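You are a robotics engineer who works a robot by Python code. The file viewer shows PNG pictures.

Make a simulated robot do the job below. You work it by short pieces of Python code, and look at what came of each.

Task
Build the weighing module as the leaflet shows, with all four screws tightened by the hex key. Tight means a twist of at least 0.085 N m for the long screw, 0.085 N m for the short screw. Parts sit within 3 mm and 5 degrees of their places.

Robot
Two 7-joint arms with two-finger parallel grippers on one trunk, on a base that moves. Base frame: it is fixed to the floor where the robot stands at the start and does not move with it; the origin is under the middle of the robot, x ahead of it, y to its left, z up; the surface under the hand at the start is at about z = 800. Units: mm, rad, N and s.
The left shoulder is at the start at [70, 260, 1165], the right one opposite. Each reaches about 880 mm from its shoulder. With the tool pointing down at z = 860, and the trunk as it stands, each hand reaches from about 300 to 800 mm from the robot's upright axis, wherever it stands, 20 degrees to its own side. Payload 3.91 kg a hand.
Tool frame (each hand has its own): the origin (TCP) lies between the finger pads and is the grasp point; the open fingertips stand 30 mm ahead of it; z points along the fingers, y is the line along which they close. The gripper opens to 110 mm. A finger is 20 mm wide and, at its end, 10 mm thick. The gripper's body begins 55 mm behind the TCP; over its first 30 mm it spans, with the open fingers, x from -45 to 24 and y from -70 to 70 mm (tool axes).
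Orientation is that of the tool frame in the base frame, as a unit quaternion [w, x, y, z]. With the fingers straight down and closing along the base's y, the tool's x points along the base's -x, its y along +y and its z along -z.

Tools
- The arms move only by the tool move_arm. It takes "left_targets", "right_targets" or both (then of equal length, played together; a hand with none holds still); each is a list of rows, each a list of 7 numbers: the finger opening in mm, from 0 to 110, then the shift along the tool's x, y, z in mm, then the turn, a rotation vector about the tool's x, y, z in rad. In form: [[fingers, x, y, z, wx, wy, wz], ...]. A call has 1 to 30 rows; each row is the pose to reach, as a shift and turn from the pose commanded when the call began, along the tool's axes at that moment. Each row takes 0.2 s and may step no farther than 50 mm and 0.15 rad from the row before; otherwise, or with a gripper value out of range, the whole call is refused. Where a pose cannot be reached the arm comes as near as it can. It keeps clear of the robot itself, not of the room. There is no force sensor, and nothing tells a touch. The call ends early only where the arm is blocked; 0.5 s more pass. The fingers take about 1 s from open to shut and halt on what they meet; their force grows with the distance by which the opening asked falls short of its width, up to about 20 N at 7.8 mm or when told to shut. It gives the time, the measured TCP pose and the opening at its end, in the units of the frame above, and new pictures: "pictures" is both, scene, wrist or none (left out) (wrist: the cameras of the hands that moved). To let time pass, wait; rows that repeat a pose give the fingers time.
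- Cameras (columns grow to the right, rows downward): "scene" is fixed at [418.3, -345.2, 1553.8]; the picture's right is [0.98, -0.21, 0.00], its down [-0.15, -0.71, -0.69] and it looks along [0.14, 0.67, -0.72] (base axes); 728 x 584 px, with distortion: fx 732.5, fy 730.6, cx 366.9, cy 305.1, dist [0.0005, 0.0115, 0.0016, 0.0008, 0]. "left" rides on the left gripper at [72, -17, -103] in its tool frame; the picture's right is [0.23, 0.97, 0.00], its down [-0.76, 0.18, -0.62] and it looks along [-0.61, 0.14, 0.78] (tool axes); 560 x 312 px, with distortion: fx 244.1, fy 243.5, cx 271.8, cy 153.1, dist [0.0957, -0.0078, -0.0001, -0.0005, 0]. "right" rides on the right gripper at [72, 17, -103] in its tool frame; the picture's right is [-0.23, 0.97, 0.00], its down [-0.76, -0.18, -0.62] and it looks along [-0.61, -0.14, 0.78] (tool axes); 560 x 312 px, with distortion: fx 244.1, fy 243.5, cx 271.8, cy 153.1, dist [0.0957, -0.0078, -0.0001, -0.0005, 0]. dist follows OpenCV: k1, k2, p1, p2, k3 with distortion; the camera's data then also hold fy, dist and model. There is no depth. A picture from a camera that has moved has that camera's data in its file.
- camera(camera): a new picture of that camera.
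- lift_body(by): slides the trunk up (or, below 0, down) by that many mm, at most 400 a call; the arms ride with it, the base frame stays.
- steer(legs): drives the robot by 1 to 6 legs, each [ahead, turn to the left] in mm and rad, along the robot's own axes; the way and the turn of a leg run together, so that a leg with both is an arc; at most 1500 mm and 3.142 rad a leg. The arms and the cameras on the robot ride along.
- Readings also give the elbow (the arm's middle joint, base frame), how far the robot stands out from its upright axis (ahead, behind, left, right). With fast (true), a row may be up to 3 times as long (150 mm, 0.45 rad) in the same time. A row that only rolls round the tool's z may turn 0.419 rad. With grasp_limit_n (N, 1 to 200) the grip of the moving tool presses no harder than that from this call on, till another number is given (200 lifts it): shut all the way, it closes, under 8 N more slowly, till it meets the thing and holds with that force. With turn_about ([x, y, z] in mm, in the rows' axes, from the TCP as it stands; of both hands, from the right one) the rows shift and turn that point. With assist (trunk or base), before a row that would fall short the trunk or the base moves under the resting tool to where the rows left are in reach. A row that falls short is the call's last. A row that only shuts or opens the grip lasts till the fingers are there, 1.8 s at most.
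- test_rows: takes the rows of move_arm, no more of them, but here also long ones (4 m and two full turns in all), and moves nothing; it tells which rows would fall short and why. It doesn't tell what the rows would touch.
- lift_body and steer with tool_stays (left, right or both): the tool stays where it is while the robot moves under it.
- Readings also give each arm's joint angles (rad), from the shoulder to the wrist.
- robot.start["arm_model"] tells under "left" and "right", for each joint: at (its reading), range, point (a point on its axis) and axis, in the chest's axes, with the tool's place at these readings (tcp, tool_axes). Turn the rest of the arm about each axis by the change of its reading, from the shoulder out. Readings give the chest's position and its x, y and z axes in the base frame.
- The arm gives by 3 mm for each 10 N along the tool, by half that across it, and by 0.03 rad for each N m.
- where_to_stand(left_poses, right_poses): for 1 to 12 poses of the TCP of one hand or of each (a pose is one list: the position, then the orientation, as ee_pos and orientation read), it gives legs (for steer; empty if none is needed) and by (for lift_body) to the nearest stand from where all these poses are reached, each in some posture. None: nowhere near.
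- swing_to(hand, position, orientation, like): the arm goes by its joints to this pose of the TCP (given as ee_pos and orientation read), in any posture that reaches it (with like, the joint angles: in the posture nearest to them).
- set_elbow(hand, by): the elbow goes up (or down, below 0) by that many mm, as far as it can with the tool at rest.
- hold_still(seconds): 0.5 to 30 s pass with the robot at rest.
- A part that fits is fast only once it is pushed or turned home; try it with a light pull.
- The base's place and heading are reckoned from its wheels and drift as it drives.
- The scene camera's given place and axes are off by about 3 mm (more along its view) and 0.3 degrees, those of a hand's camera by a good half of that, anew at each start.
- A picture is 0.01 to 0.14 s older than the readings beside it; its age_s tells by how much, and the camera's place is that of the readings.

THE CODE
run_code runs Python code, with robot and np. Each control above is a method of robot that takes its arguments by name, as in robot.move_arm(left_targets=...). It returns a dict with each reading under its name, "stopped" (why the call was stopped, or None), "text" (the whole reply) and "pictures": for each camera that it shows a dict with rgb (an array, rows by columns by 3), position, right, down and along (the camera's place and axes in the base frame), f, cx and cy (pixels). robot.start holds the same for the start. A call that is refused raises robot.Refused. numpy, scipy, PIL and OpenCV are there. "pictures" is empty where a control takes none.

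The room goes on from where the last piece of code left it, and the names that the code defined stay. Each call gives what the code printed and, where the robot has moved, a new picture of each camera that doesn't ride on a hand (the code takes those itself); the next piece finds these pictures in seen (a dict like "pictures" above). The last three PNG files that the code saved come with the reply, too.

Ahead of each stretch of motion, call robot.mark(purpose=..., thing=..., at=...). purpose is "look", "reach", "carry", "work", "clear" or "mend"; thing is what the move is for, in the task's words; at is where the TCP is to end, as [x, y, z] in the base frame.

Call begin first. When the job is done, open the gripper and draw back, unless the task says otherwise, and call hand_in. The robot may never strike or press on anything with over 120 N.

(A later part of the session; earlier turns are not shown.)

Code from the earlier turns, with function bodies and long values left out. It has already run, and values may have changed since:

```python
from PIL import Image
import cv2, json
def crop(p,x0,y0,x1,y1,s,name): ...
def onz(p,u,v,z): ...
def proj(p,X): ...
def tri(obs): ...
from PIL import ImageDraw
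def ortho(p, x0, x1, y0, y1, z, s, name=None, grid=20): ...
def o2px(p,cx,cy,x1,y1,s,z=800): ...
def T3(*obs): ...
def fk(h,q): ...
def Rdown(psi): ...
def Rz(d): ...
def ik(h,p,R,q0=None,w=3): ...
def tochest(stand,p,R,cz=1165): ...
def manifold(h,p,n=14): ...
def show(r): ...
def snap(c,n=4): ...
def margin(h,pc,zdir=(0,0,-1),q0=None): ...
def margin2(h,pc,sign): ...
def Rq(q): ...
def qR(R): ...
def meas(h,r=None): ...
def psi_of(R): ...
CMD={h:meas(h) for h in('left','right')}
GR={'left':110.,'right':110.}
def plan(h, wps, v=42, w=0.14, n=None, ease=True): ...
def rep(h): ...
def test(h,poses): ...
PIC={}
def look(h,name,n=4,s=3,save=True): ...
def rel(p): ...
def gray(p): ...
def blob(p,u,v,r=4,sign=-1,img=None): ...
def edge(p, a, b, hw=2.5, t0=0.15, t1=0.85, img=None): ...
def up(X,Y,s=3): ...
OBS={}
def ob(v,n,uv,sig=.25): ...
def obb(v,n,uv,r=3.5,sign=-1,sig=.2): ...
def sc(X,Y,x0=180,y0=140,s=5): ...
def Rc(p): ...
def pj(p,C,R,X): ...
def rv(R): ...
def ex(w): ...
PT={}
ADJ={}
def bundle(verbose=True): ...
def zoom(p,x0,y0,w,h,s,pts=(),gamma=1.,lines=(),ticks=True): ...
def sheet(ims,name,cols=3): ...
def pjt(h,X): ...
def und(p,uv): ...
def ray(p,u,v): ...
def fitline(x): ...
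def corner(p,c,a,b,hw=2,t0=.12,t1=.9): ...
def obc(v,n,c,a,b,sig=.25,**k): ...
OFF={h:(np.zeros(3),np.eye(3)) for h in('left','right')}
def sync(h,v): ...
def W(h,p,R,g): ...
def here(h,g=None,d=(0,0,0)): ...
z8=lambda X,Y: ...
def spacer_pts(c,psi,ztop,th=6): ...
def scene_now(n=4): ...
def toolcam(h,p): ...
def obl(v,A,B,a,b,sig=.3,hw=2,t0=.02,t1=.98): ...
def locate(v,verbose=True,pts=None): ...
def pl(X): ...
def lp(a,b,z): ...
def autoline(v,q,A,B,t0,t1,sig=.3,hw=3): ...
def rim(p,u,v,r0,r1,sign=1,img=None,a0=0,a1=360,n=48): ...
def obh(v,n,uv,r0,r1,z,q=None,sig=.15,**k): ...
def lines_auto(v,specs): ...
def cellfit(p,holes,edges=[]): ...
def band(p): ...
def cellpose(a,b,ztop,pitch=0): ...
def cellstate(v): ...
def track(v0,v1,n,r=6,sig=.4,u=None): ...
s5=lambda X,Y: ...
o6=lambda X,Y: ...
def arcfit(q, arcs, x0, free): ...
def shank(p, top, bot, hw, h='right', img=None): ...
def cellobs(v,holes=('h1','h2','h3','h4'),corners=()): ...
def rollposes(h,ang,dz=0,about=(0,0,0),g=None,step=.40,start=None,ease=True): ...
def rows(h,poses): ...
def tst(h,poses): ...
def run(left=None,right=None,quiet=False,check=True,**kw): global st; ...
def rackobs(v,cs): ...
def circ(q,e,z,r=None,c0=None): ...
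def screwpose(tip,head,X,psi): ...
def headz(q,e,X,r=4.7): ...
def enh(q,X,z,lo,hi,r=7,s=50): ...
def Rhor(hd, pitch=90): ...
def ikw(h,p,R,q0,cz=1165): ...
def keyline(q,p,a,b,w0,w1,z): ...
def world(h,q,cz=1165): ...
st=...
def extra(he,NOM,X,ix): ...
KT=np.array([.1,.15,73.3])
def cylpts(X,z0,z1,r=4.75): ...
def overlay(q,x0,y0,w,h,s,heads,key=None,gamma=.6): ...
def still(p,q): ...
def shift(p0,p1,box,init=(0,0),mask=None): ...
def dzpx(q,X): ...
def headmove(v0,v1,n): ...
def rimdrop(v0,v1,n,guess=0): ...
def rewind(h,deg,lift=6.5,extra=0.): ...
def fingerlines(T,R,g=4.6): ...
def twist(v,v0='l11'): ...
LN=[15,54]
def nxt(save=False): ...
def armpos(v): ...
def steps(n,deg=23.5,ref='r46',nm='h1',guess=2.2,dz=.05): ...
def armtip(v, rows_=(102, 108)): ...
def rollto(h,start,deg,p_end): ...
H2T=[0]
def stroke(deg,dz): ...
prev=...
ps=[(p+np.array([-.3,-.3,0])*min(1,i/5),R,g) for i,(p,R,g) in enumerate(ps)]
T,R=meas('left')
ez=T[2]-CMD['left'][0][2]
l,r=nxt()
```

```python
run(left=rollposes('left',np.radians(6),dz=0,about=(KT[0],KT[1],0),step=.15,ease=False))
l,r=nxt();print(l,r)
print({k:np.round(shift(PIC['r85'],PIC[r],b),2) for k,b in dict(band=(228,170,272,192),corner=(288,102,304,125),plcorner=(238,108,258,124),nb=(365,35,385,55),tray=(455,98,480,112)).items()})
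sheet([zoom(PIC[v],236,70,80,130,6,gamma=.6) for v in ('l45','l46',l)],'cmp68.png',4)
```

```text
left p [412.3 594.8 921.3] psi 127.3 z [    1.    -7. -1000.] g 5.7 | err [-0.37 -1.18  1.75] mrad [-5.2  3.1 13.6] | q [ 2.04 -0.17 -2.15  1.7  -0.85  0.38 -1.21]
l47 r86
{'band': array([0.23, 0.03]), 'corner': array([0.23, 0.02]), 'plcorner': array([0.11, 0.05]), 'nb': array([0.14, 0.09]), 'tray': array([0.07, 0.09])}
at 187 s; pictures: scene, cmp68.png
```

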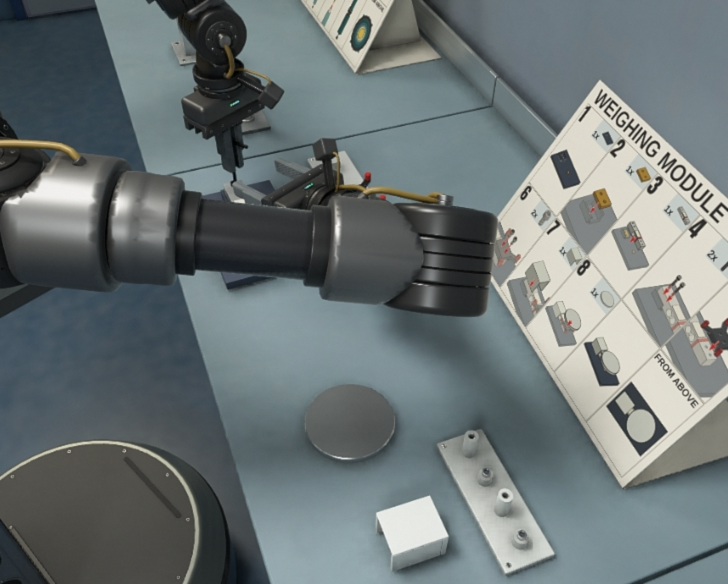

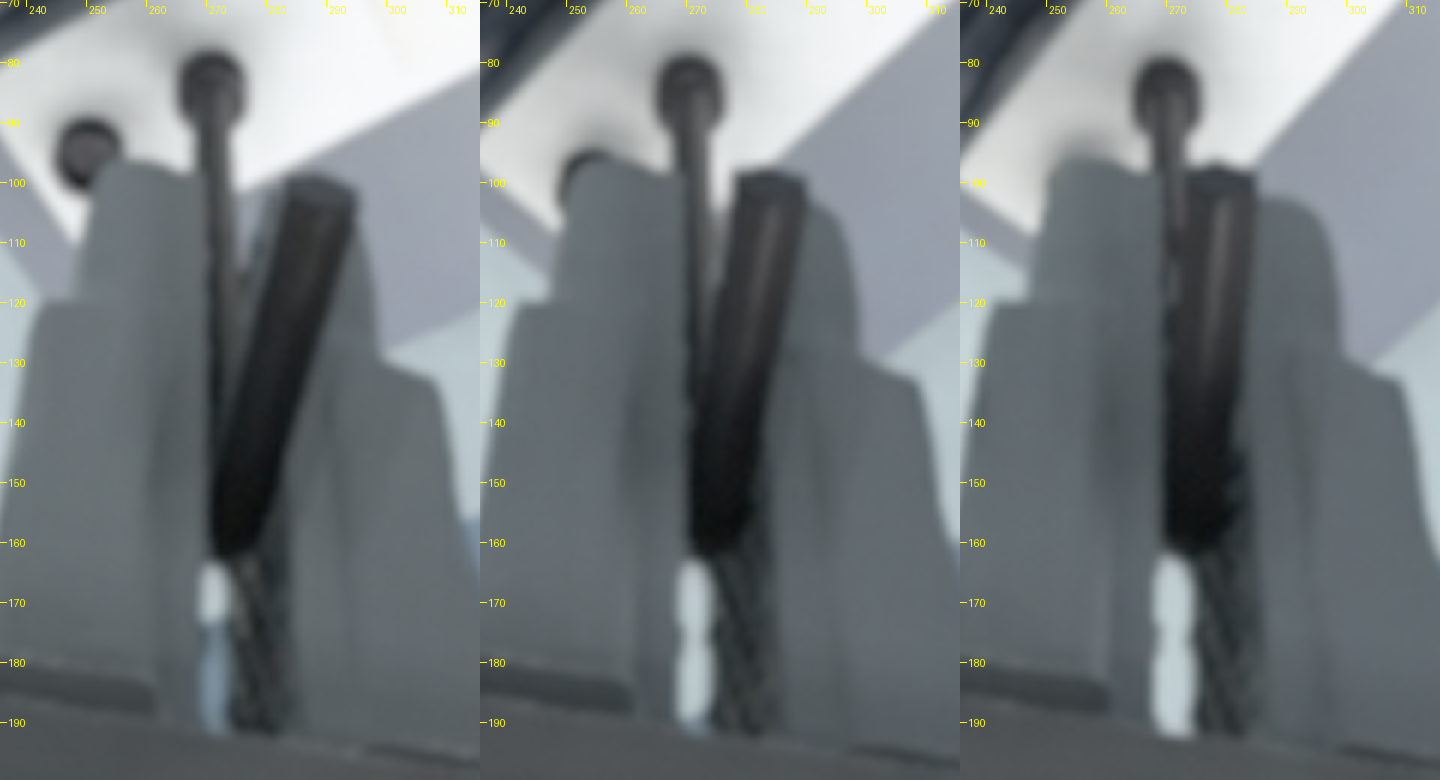

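```python
X=np.array([598.5,572,829.])
c=[]
for k,p in PIC.items():
    q=ADJ.get(k,p);u=proj(q,X)[0];d=np.dot(X-q['position'],q['along'])
    if d>0 and 10<u[0]<q['rgb'].shape[1]-10 and 5<u[1]<(200 if k[0]!='s' else 580): c.append((k,np.round(u),round(d)))
print(c[:40])
s=PIC['s1']
Image.fromarray(s['rgb']).crop((480,70,728,490)).resize((248*4,420*4),Image.BICUBIC).save('leaf70.png')
```

```text
[('r1', array([191., 123.]), 496), ('r2', array([308., 170.]), 349), ('s1', array([356., 194.]), 1163), ('l0', array([282., 149.]), 486), ('r3', array([297., 190.]), 245), ('r5', array([546., 121.]), 182), ('s2', array([357., 195.]), 1169), ('r12', array([119., 170.]), 201), ('r19', array([541.,  55.]), 176), ('r28', array([ 67., 188.]), 219), ('r37', array([104., 169.]), 241), ('r38', array([441., 146.]), 167), ('r39', array([468., 171.]), 143), ('r40', array([455., 159.]), 154), ('l2', array([185.,  84.]), 400), ('r41', array([456., 159.]), 152), ('l3', array([179.,  97.]), 357), ('l4', array([165., 118.]), 307), ('l5', array([165., 118.]), 306), ('l9', array([386., 189.]), 290), ('l10', array([ 95., 151.]), 253), ('l11', array([ 95., 151.]), 253), ('l13', array([100., 155.]), 257), ('l20', array([34., 94.]), 214), ('l21', array([109., 162.]), 261), ('l24', array([385., 192.]), 290), ('l25', array([455., 146.]), 248), ('l26', array([529.,  65.]), 200), ('l38', array([125., 167.]), 267), ('l39', array([124., 166.]), 266), ('l40', array([125., 168.]), 267), ('l41', array([121., 169.]), 264)]
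at 187 s; pictures: leaf70.png
```

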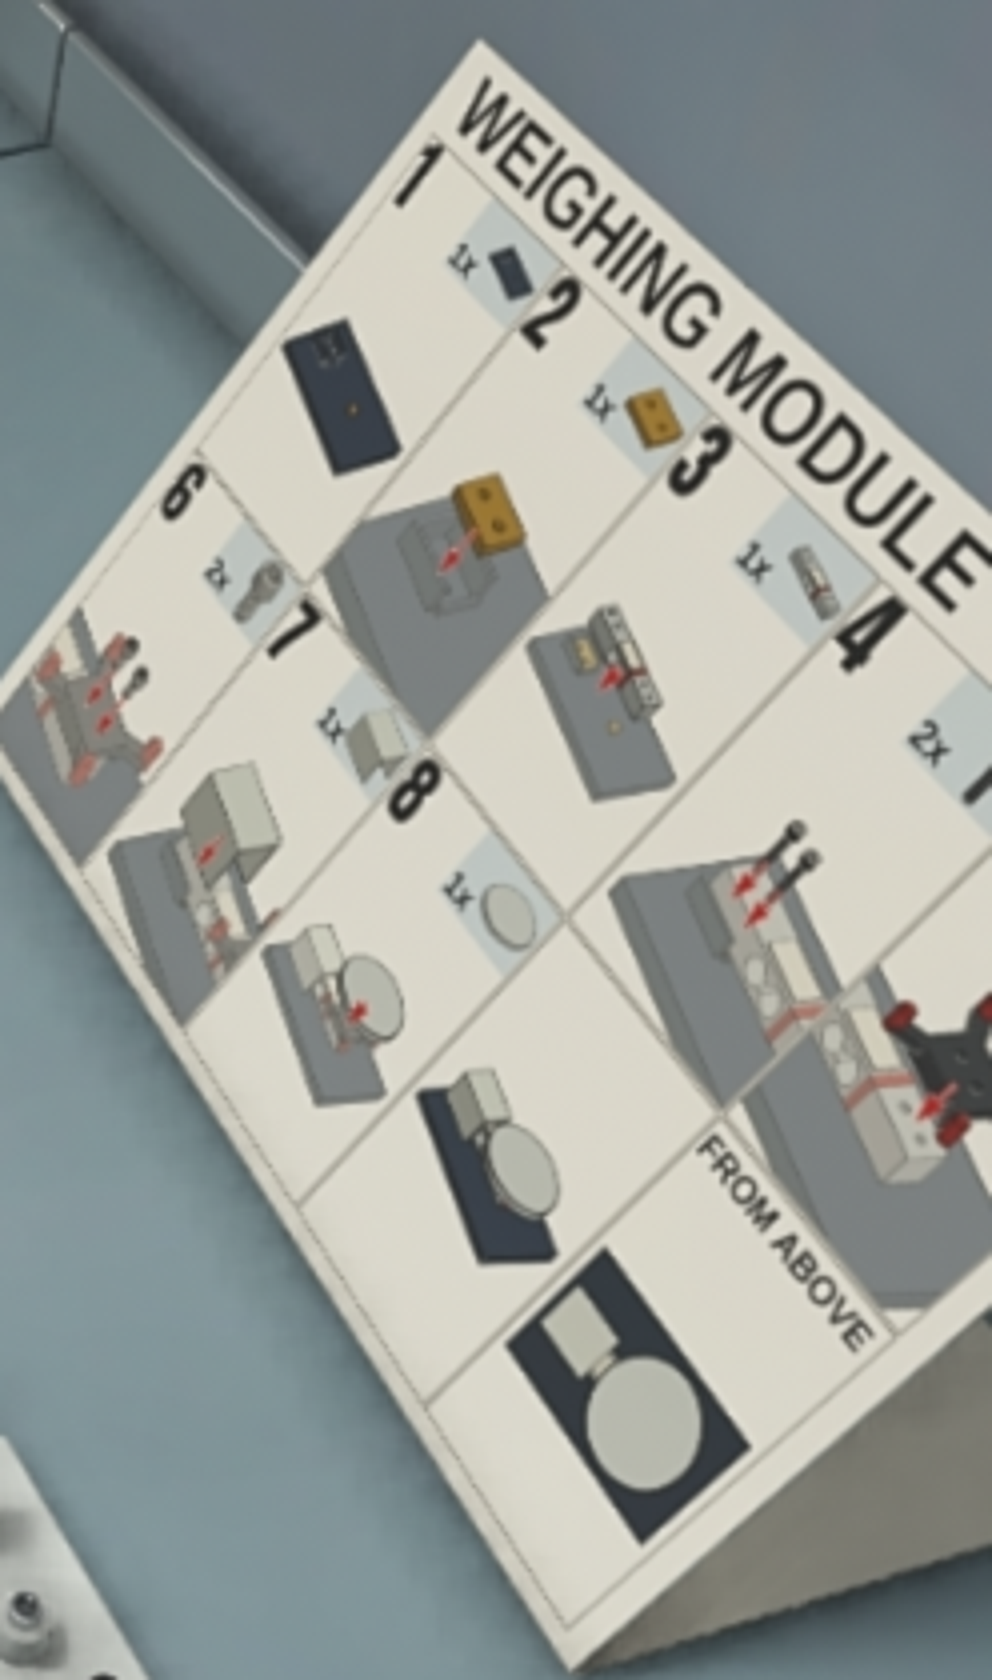

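```python
ims=[]
for k in ('r3','r38','r39','r40','r41','l25','r12','r5'):
    q=ADJ.get(k,PIC[k]);u=proj(q,X)[0];d=np.dot(X-q['position'],q['along']);hw=int(60*244/d)
    im=zoom(q,int(u[0])-hw,int(u[1])-hw,2*hw,2*hw,4,gamma=.55).resize((440,440),Image.BICUBIC);ImageDraw.Draw(im).text((200,420),k,fill=(255,0,0));ims.append(im)
sheet(ims,'spid71.png',4)
sheet([ortho(ADJ.get(k,PIC[k]),545,655,517,627,829,5,None,10) for k in ('r3','r38','r40')],'spid72.png',3)
```

```text
at 187 s; pictures: spid71.png, spid72.png
```

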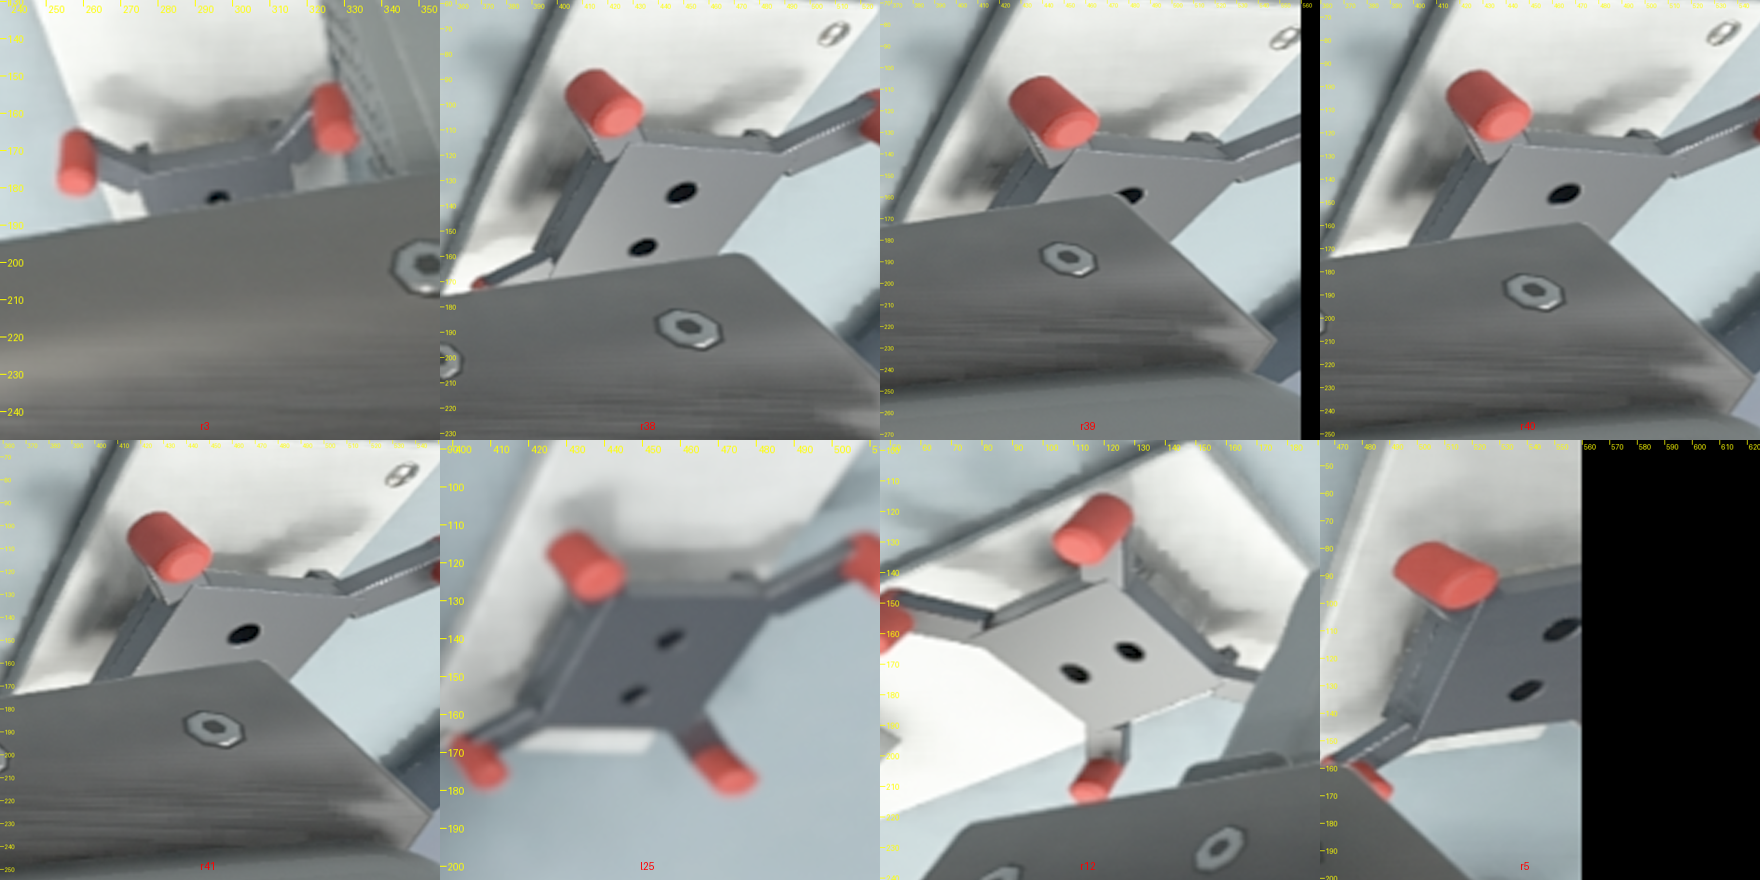

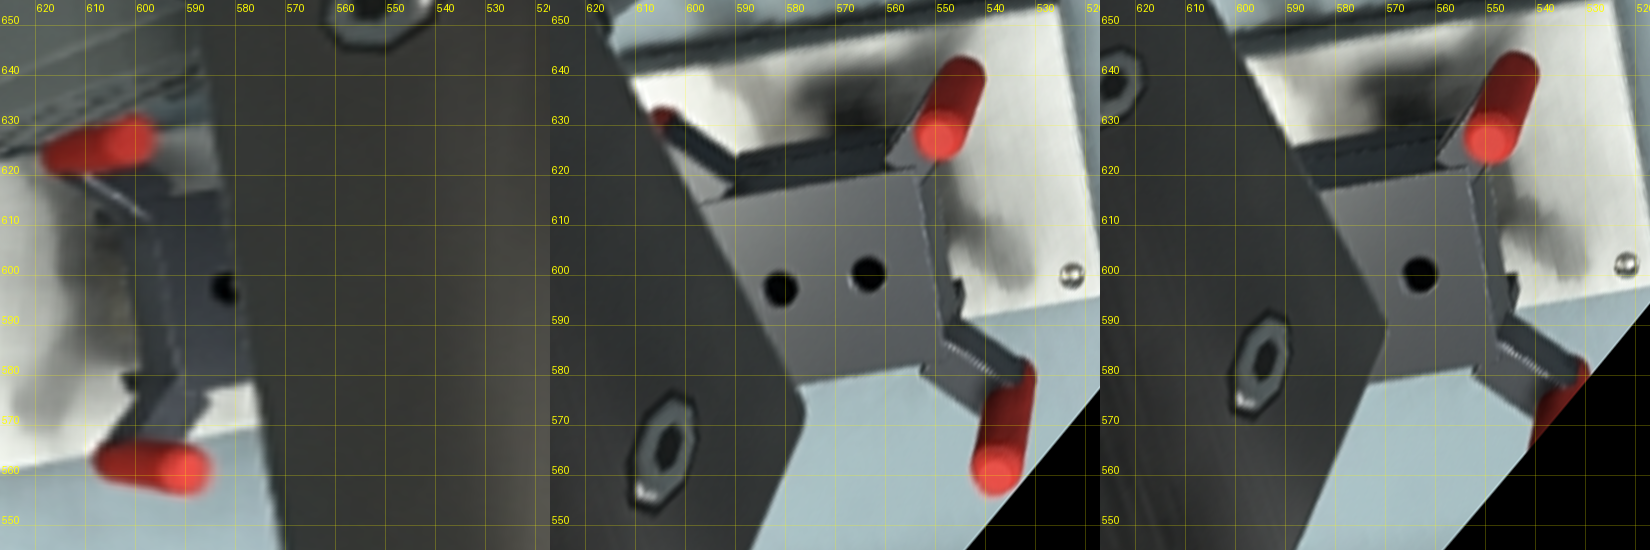

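```python
def chain(h,first,wps,**kw):
    old=(CMD[h],GR[h]);CMD[h]=first[-1][:2];GR[h]=first[-1][2]
    try: out=plan(h,wps,**kw)
    finally: CMD[h],GR[h]=old
    return list(first)+out
ps=rollposes('left',-np.radians(10.5),step=.1,ease=False)
s0=ps[-1];ps+=[(s0[0]+[0,0,8],s0[1],0.)]
psi0=psi_of(s0[1])
Lp=chain('left',ps,[(s0[0]+[0,3,30],Rdown(psi0+20),0.),(np.array([400,680,1000.]),Rdown(psi0+98),0.)],n=13)
SPC=np.array([598.55,572.05,828.9])
Rp=plan('right',[W('right',[505,530,925],Rhor(116,55),66),W('right',[580,566,925],Rhor(102,12),60),W('right',[598.5,572,900],279.3,58)],n=16)
print(len(Lp),len(Rp),OFF['right'])
for h,P_ in(('left',Lp),('right',Rp)):
    A=[here(h)]+P_;print(h,max(np.linalg.norm(b[0]-a[0]) for a,b in zip(A[:-1],A[1:])),max(np.linalg.norm(rv(a[1].T@b[1])) for a,b in zip(A[:-1],A[1:])))
robot.mark(purpose='reach',thing='spider',at=[598.5,572,900])
run(left=Lp,right=Rp)
look('right','r87');look('left','l48',save=False);LN[:]=[48,87];print(armpos('l48'))
```

```text
16 16 (array([1.5, 0.8, 0.3]), array([[ 1.,  0.,  0.],
       [ 0.,  1.,  0.],
       [-0.,  0.,  1.]]))
left 13.793131143726521 0.14253735836361256
right 16.754324255030088 0.09989303157154408
left p [ 400.4  679.  1001.7] psi -125.0 z [   -2.    -1. -1000.] g 4.5 | err [ 0.4 -1.   1.7] mrad [-0.9  1.8  0.5] | q [ 2.04  0.09 -1.91  1.71 -1.21  0.42  0.4 ]
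right p [599.5 572.3 901. ] psi -80.9 z [    1.     2. -1000.] g 58.7 | err [2.5 1.1 1.3] mrad [ 1.5  1.7 -3.8] | q [ 1.88  0.19 -2.22  1.39 -1.03  0.4  -1.49]
[-6.25  6.86]
at 191 s; pictures: scene, r87.png
```

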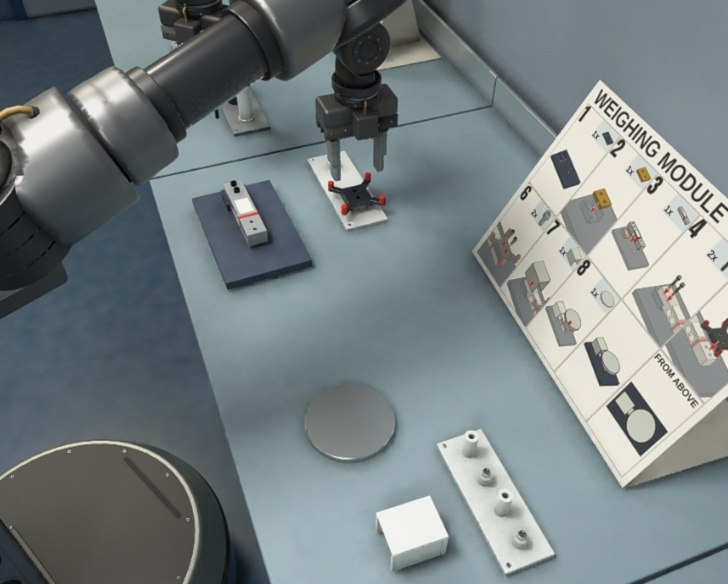

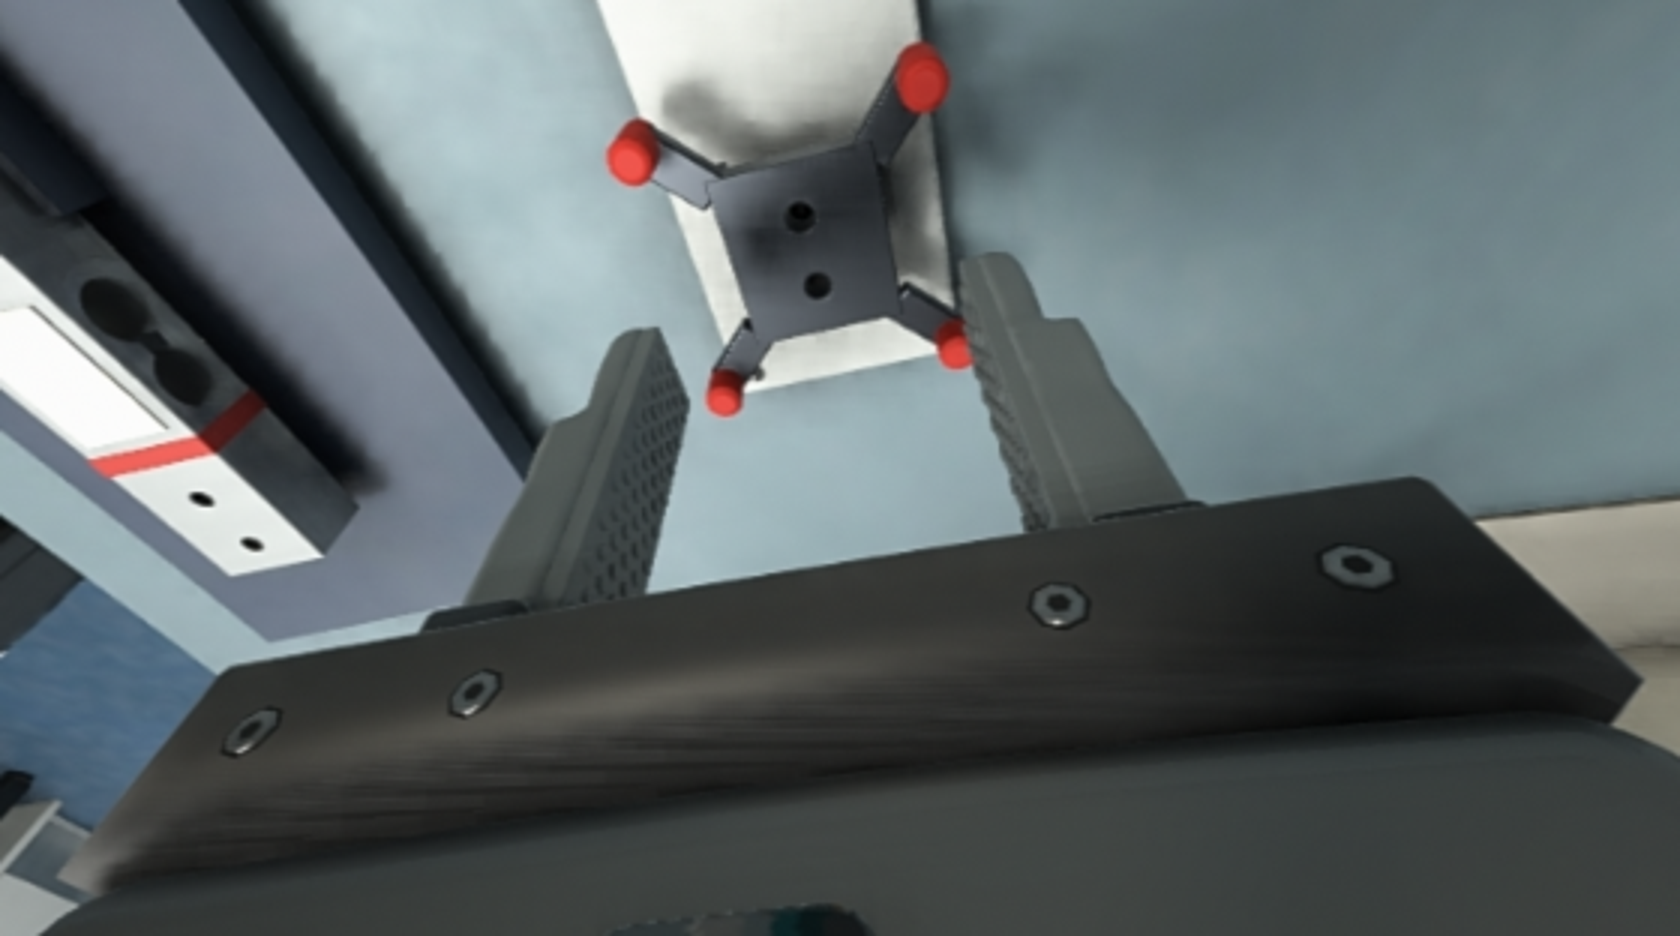

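```python
p=PIC['r87'];q=locate('r87')
zoom(p,195,5,135,140,10,gamma=.55).save('spz73.png')
ortho(q,548,650,520,624,828.9,9,'spo73.png',10)
print({k:np.round(v,1) for k,v in PT.items()})
```

```text
r87 TCP [600.05 571.62 900.97] psi -80.86 zax [    1.42    -0.   -1000.  ] vs reading [ 0.55 -0.68 -0.03] res {}
{'lc1': array([673.3, 436.5, 821. ]), 'lc2': array([655.5, 437.3, 821. ]), 'lc3': array([576.8, 440.7, 821. ]), 'lc4': array([558.8, 441.5, 821. ]), 'pk1': array([409.8, 612.5, 817. ]), 'pk2': array([413.3, 594.7, 816.9]), 'plB': array([468.2, 653.1, 816.8]), 'plC': array([508. , 447.2, 816.9]), 'plD': array([379.8, 421.8, 816.8]), 'rk1': array([613.5, 105.5, 809.3]), 'rk2': array([639.4, -48.6, 809.3]), 'sa1': array([579. , 689.8, 826.3]), 'sa2': array([582. , 672. , 826.3]), 'sp1': array([597.1, 580.9, 828.9]), 'sp2': array([600. , 563.2, 828.9]), 'stop': array([430.1, 507.8, 822.1]), 'tr1': array([547.4, 709.4, 808.8]), 'tr2': array([579. , 525.2, 807.6]), 'pbA': array([387.9, 622. , 816.9]), 'pbB': array([426.5, 629.7, 817. ]), 'plA': array([340.6, 628.2, 816.8]), 'pwA': array([388. , 622.3, 830.8]), 'pwB': array([426.9, 629.9, 830.7]), 'pwC': array([434.4, 589.9, 830.8]), 'trA': array([539.6, 714. , 805.6]), 'trB': array([608.3, 726. , 805.6]), 'sb1': array([519.2, 673.3, 805.7]), 'sb2': array([527.2, 657.3, 805.7]), 'h1': array([409.7, 612.3, 845. ]), 'h2': array([413.2, 594.7, 845. ]), 'h3': array([428.5, 517.1, 844.6]), 'h4': array([431.9, 499.5, 844.5]), 'L1': array([639. ,  92.1, 846.4]), 'L2': array([652. ,  13.6, 846.3]), 'S1': array([645.6,  52.6, 826.6]), 'S2': array([658.6, -26. , 826.6]), 'rA': array([605.5, 111.4, 806.2]), 'rB': array([663.9, 121.5, 806.3]), 'rC': array([692.2, -45.4, 806.3]), 'rD': array([634. , -55.5, 806.2])}
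at 191 s; pictures: spz73.png, spo73.png
```

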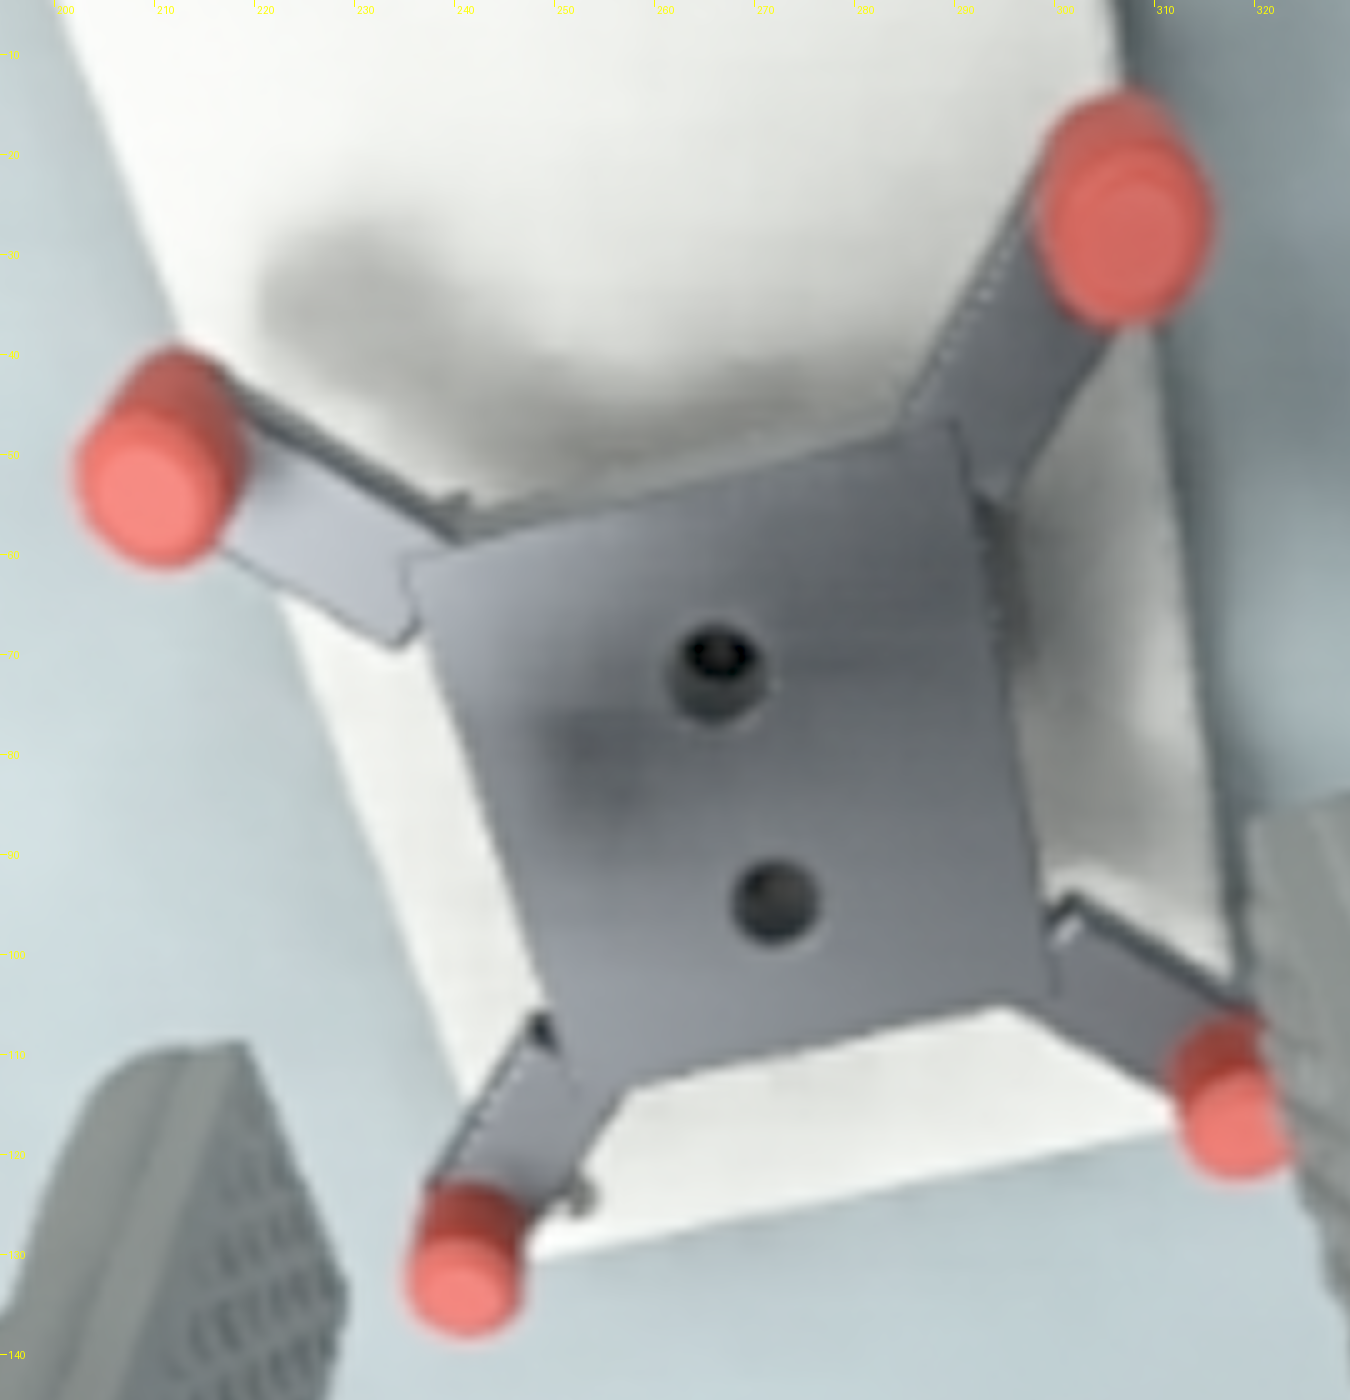

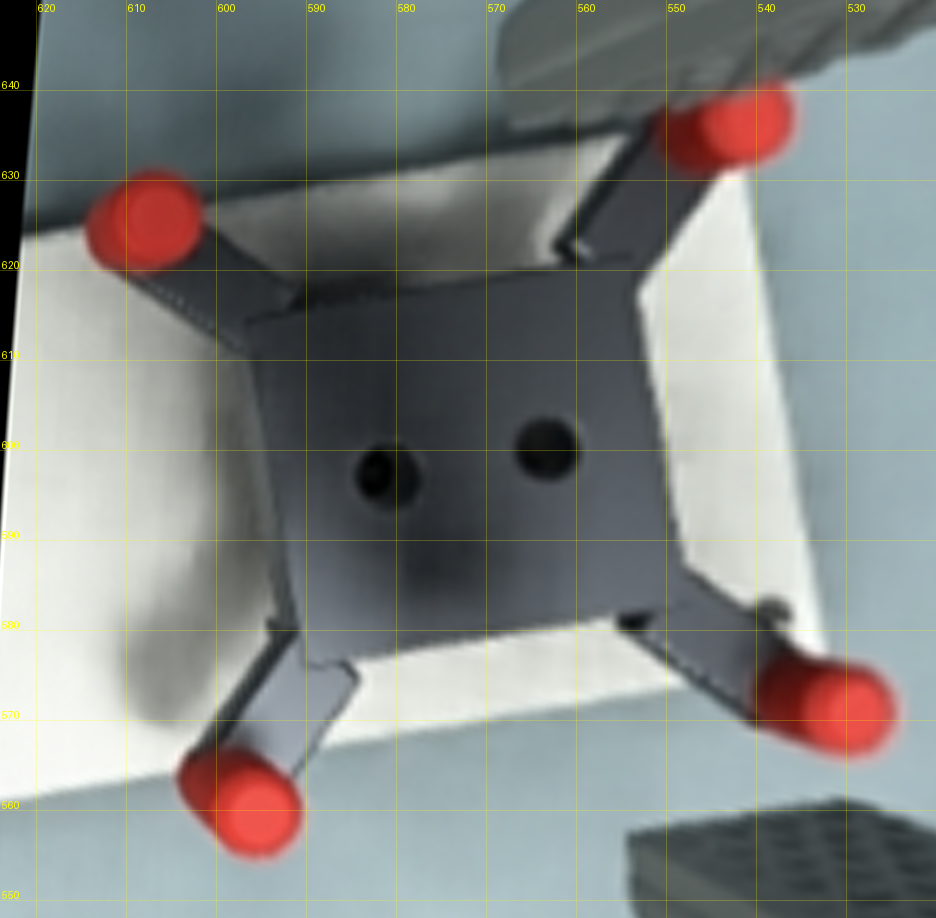

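```python
for n,uv in (('sp1',(266,72)),('sp2',(272,95))):
    c=obh('r87',n,uv,3,7,828.9,q);print(c)
q=locate('r87');sync('right','r87')
robot.mark(purpose='reach',thing='spider',at=[598.55,572.05,850.5])
run(right=plan('right',[W('right',[598.55,572.05,870],279.3,52),W('right',[598.55,572.05,850.5],279.3,50)],v=22))
look('right','r88');q=locate('r88',False)
for n in('sp1','sp2'):
    uv=proj(q,PT[n])[0];c=obh('r88',n,uv,4,9,828.9,q)
q=locate('r88')
```

```text
r87 sp1 [266.06  72.09] dia 7.11 fit 0.08
[596.94 580.83 828.9 ]
r87 sp2 [272.04  94.86] dia 6.97 fit 0.06
[600.03 563.2  828.9 ]
r87 TCP [600.11 571.65 900.95] psi -80.87 zax [    1.46     0.01 -1000.  ] vs reading [ 0.61 -0.65 -0.05] res {'sp1': (0.11, -0.01), 'sp2': (-0.12, 0.01)}
off [3.11 0.45 1.25] [ 0.02  1.54 -2.95]
right p [598.7 572.2 848.5] psi -80.9 z [   -2.     1. -1000.] g 50.6 | err [ 3.26  0.6  -0.75] mrad [ 1.3  3.1 -6.7] | q [ 1.77  0.18 -2.21  1.35 -1.01  0.32 -1.51]
r88 sp1 [267.26 106.75] dia 7.01 fit 0.05
r88 sp2 [274.57 132.81] dia 6.93 fit 0.05
r88 TCP [598.73 571.54 848.68] psi -80.96 zax [   -0.62    -0.37 -1000.  ] vs reading [ 0.03 -0.66  0.18] res {'sp1': (0.02, -0.01), 'sp2': (-0.03, 0.03)}
at 193 s; pictures: scene, r88.png
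```

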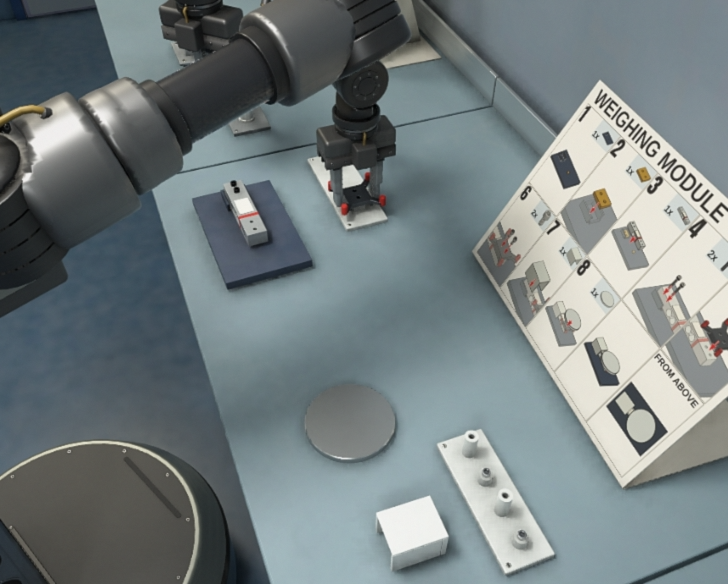

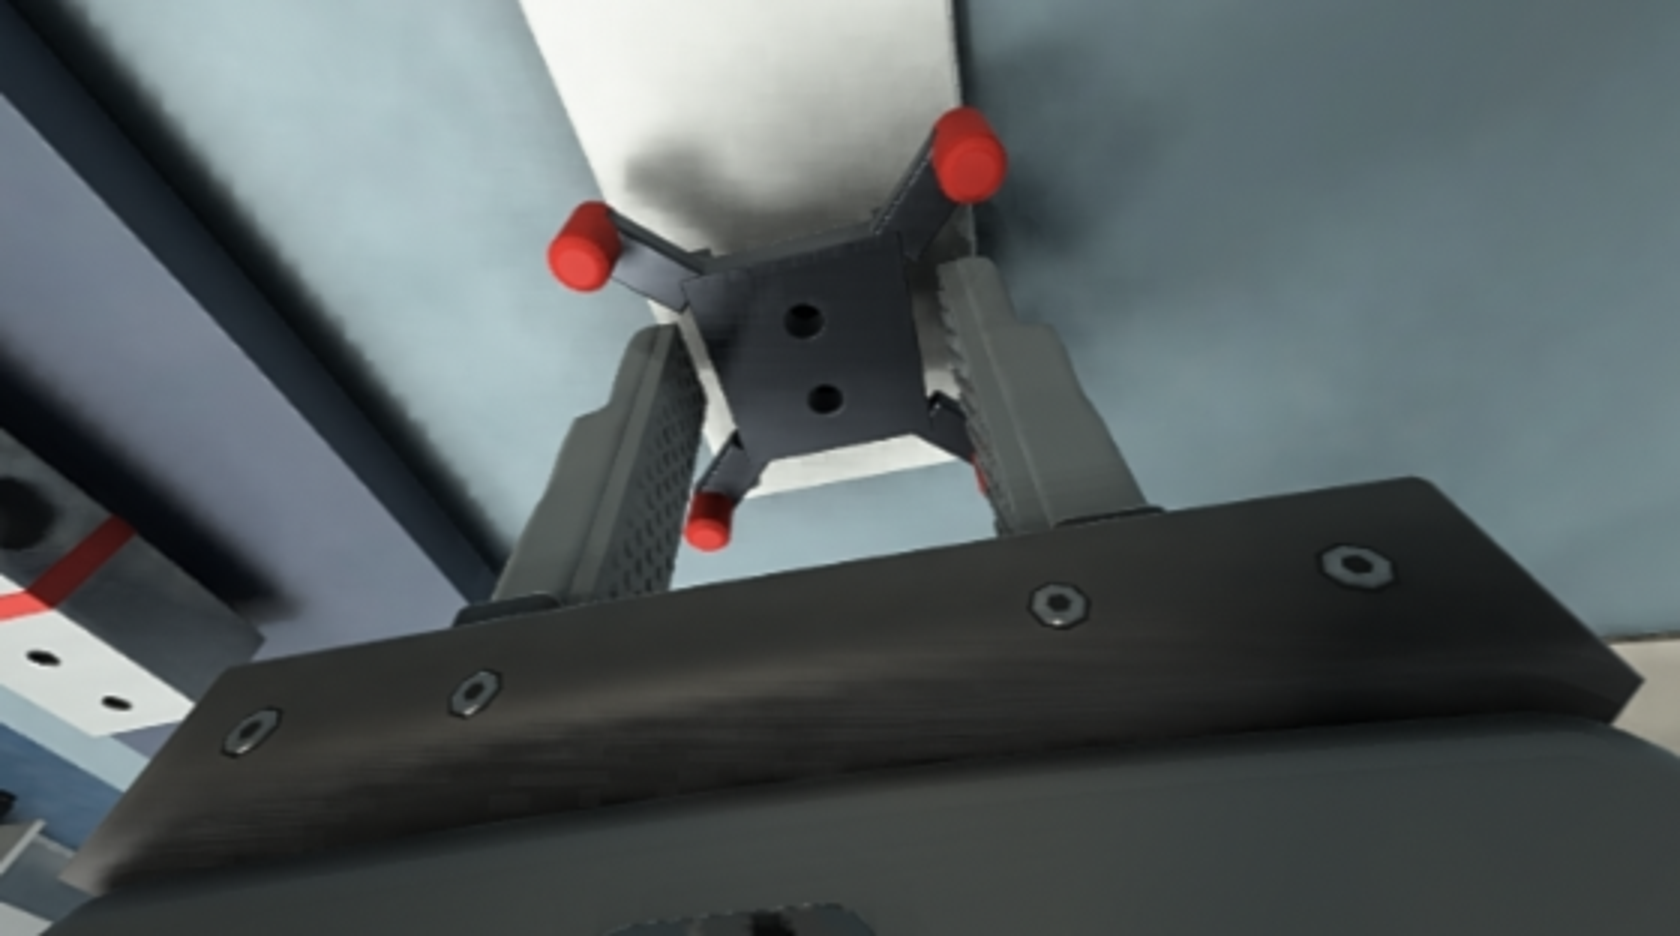

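```python
sync('right','r88')
run(right=[here('right',0)])
look('right','r89',save=False);print(st['right_gripper_width'])
tq=toolcam('right',PIC['r89'])
def inhand(v,zs=19.8):
    tq=toolcam('right',PIC[v]);out=[]
    for uv in((267.3,106.8),(274.6,132.8)):
        uv=blob(PIC[v],*uv,8);c,r,e=circ(tq,rim(PIC[v],*uv,4,9),zs);out.append(c);
    return np.array(out),np.linalg.norm(out[0]-out[1])
print(inhand('r88'),inhand('r89'))
MID=(PT['h3']+PT['h4'])/2;print(MID,np.degrees(np.arctan2(*(PT['h4']-PT['h3'])[1::-1])))
if 36<st['right_gripper_width']<41:
    robot.mark(purpose='carry',thing='spider',at=[float(MID[0]),float(MID[1]),870.5])
    run(right=plan('right',[W('right',[598.6,571.6,872],279.2,0),W('right',[570,561,905],279.5,0),W('right',[460,520,908],280.7,0),W('right',[MID[0],MID[1],892],281,0)],v=34))
    look('right','r90');print(inhand('r90'))
```

```text
off [ 3.29 -0.06 -0.57] [-0.35  2.16 -7.47]
right p [598.6 572.6 848.4] psi -80.9 z [   -2.     1. -1000.] g 39.7 | err [ 3.16  1.   -0.85] mrad [ 1.3  3.1 -6.7] | q [ 1.77  0.18 -2.21  1.35 -1.01  0.32 -1.51]
39.7
(array([[ 9.45, -0.14, 19.8 ],
       [-8.34,  0.  , 19.8 ]]), 17.792890557411873) (array([[ 9.18, -0.27, 19.8 ],
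       [-8.66, -0.08, 19.8 ]]), 17.837949291105033)
[430.22 508.3  844.55] -78.97422957316168
right p [428.2 509.8 894.1] psi -78.8 z [    3.     0. -1000.] g 39.7 | err [1.27 1.44 1.53] mrad [-0.1 -0.7 -4.1] | q [ 1.88  0.24 -2.02  2.1  -1.1   0.08 -0.93]
(array([[ 9.29, -0.2 , 19.8 ],
       [-9.22, -0.31, 19.8 ]]), 18.50367743332013)
at 196 s; pictures: scene, r90.png
```

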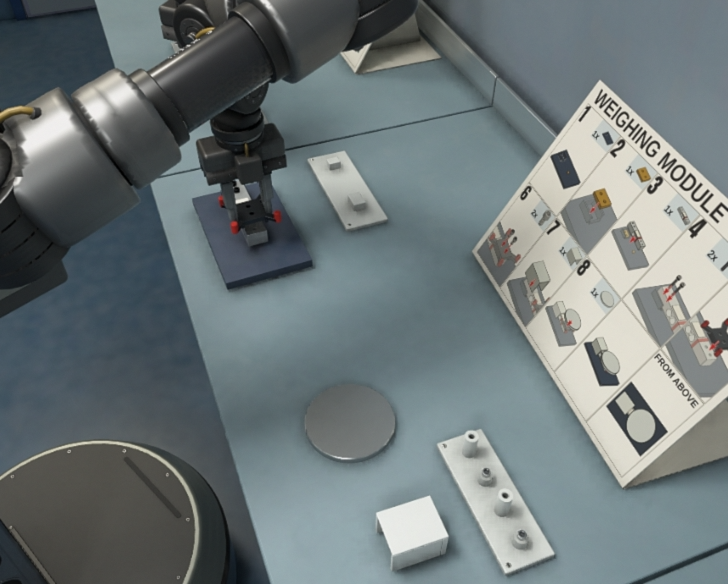

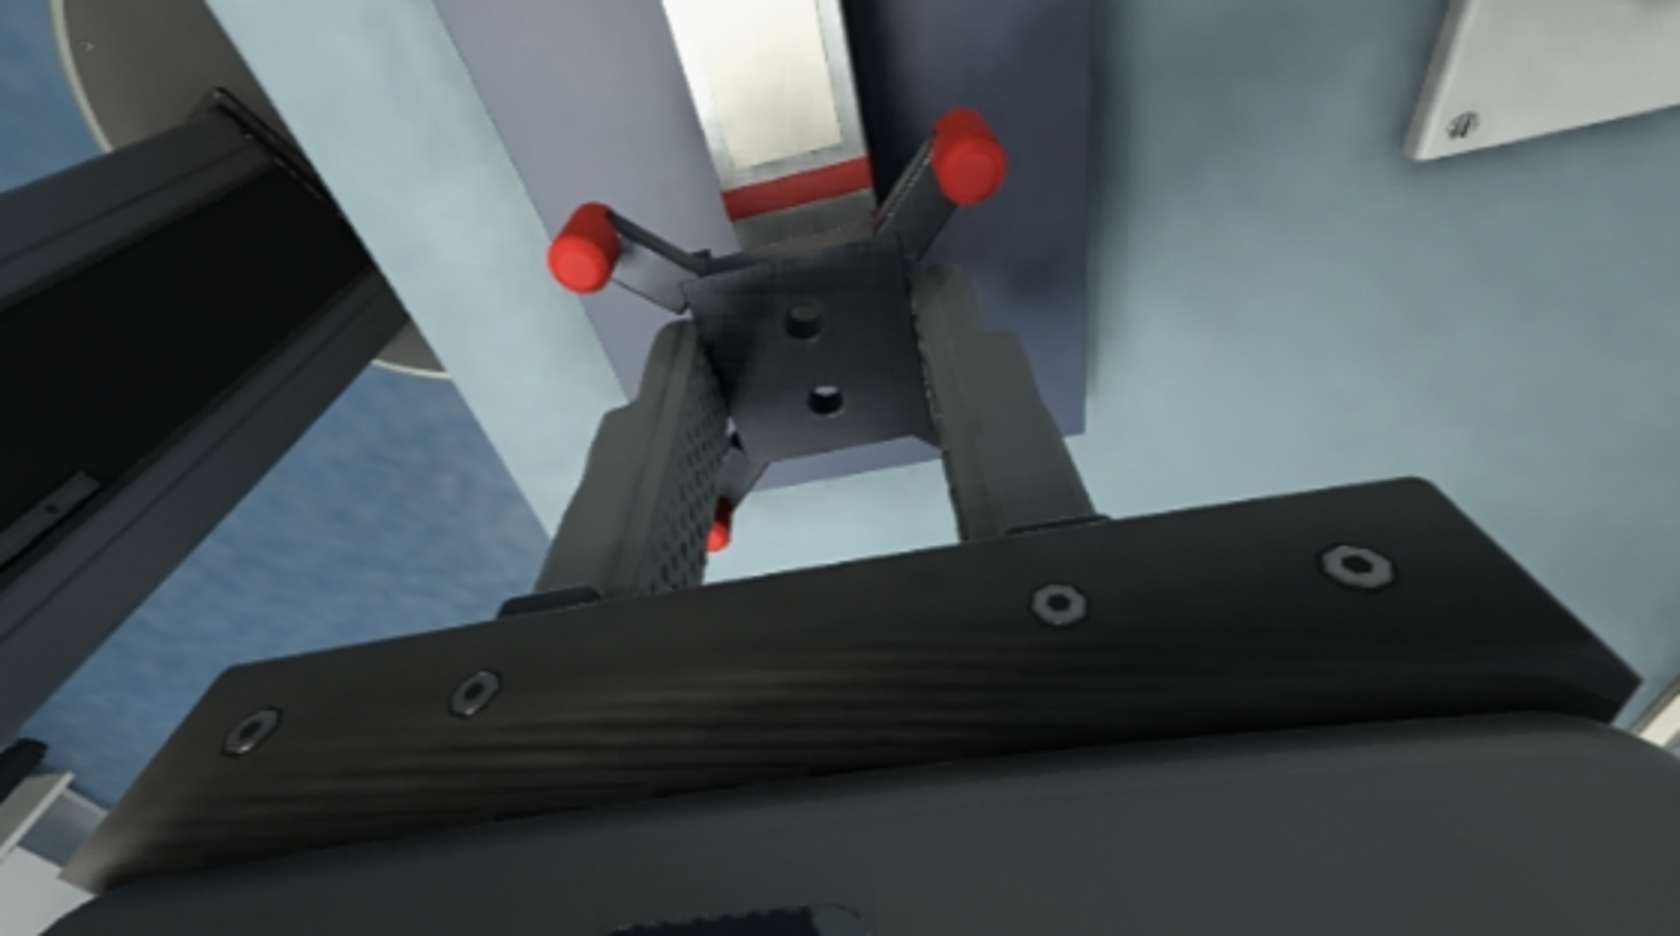

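```python
vs=[v for v in OBS if 'h3' in OBS[v] or 'h1' in OBS[v]];print([(v,list(OBS[v])) for v in vs])
ca=(PT['h4']-PT['h1']);ca[2]=0;ca/=np.linalg.norm(ca);cb=np.array([-ca[1],ca[0],0])
def cc(X): d=np.array(X)-MID;return np.array([d@ca,d@cb,X[2]])
def cp(a,b,z=844.6): return np.r_[(MID+a*ca+b*cb)[:2],z]
print(ca,[cc(PT[n]) for n in('h1','h2','h3','h4')])
def orthoc(q,a0,a1,b0,b1,z,s,grid=5):
    Wd=int((a1-a0)*s);Hh=int((b1-b0)*s)
    aa,bb=np.meshgrid(a0+(np.arange(Wd)+.5)/s,b1-(np.arange(Hh)+.5)/s)
    X=MID+aa[...,None]*ca+bb[...,None]*cb;X[...,2]=z
    u=proj(q,X.reshape(-1,3)).astype(np.float32).reshape(Hh,Wd,2)
    o=cv2.remap(q['f32'],u[...,0],u[...,1],cv2.INTER_CUBIC);o=(np.clip(o/255,0,1)**.6*255).astype(np.uint8)
    im=Image.fromarray(o);d=ImageDraw.Draw(im,'RGBA')
    if grid:
        for a in np.arange(np.ceil(a0/grid)*grid,a1,grid): x=(a-a0)*s;d.line([(x,0),(x,Hh)],fill=(255,255,0,50));d.text((x+2,2),'%d'%a,fill=(0,255,0,255))
        for b in np.arange(np.ceil(b0/grid)*grid,b1,grid): y=(b1-b)*s;d.line([(0,y),(Wd,y)],fill=(255,255,0,50));d.text((2,y-11),'%d'%b,fill=(0,255,0,255))
    return im
vv=[v for v in vs if v in ADJ and 'h3' in OBS[v]]
sheet([orthoc(ADJ[v],-50,25,-22,22,844.6,8) for v in vv[:8]]+[orthoc(locate('r90'),-50,25,-22,22,844.6,8)],'band74.png',3);print(vv)
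```

```text
[('l6', ['trB', 'h3', 'plB', 'plD']), ('l7', ['trB', 'h3', 'plB', 'plD'])]
[ 0.19 -0.98  0.  ] [array([-106.05,   -0.02,  845.  ]), array([-88.05,  -0.02, 845.  ]), array([ -9.  ,   0.02, 844.6 ]), array([  9.  ,  -0.02, 844.5 ])]
r90 TCP [427.96 509.16 893.73] psi -78.90 zax [    2.97    -0.27 -1000.  ] vs reading [-0.24 -0.64 -0.37] res {}
['l6', 'l7']
at 196 s; pictures: band74.png
```

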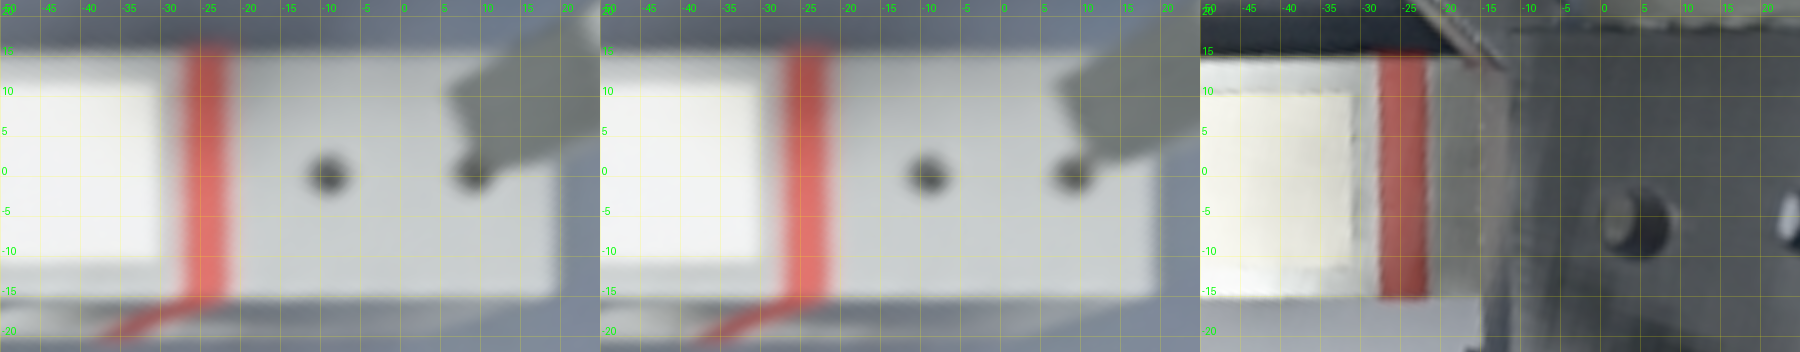

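```python
c=[]
for k,p in PIC.items():
    if k[0]!='r' or int(k[1:])<17: continue
    q=ADJ.get(k,p);u=proj(q,[PT['h3'],PT['h4'],cp(-24,0)]);d=np.dot(PT['h3']-q['position'],q['along'])
    if d>0 and (u[:,0]>10).all() and (u[:,0]<550).all() and (u[:,1]>5).all() and (u[:,1]<215).all(): c.append((k,np.round(u[0]),round(d)))
print(c)
ks=[x[0] for x in c if x[0] not in('r90',)]
ims=[]
for v in ks[:15]:
    im=orthoc(ADJ[v] if v in ADJ else locate(v,False),-50,25,-22,22,844.6,8);ImageDraw.Draw(im).text((300,330),v,fill=(255,0,0));ims.append(im)
sheet(ims,'band75.png',3)
```

```text
[('r17', array([289., 185.]), 170), ('r18', array([287., 185.]), 170), ('r19', array([283., 145.]), 202), ('r25', array([148., 114.]), 192), ('r26', array([143., 120.]), 185), ('r27', array([130., 137.]), 168), ('r87', array([ 66., 166.]), 211), ('r90', array([272.,  87.]), 160)]
at 196 s; pictures: band75.png
```

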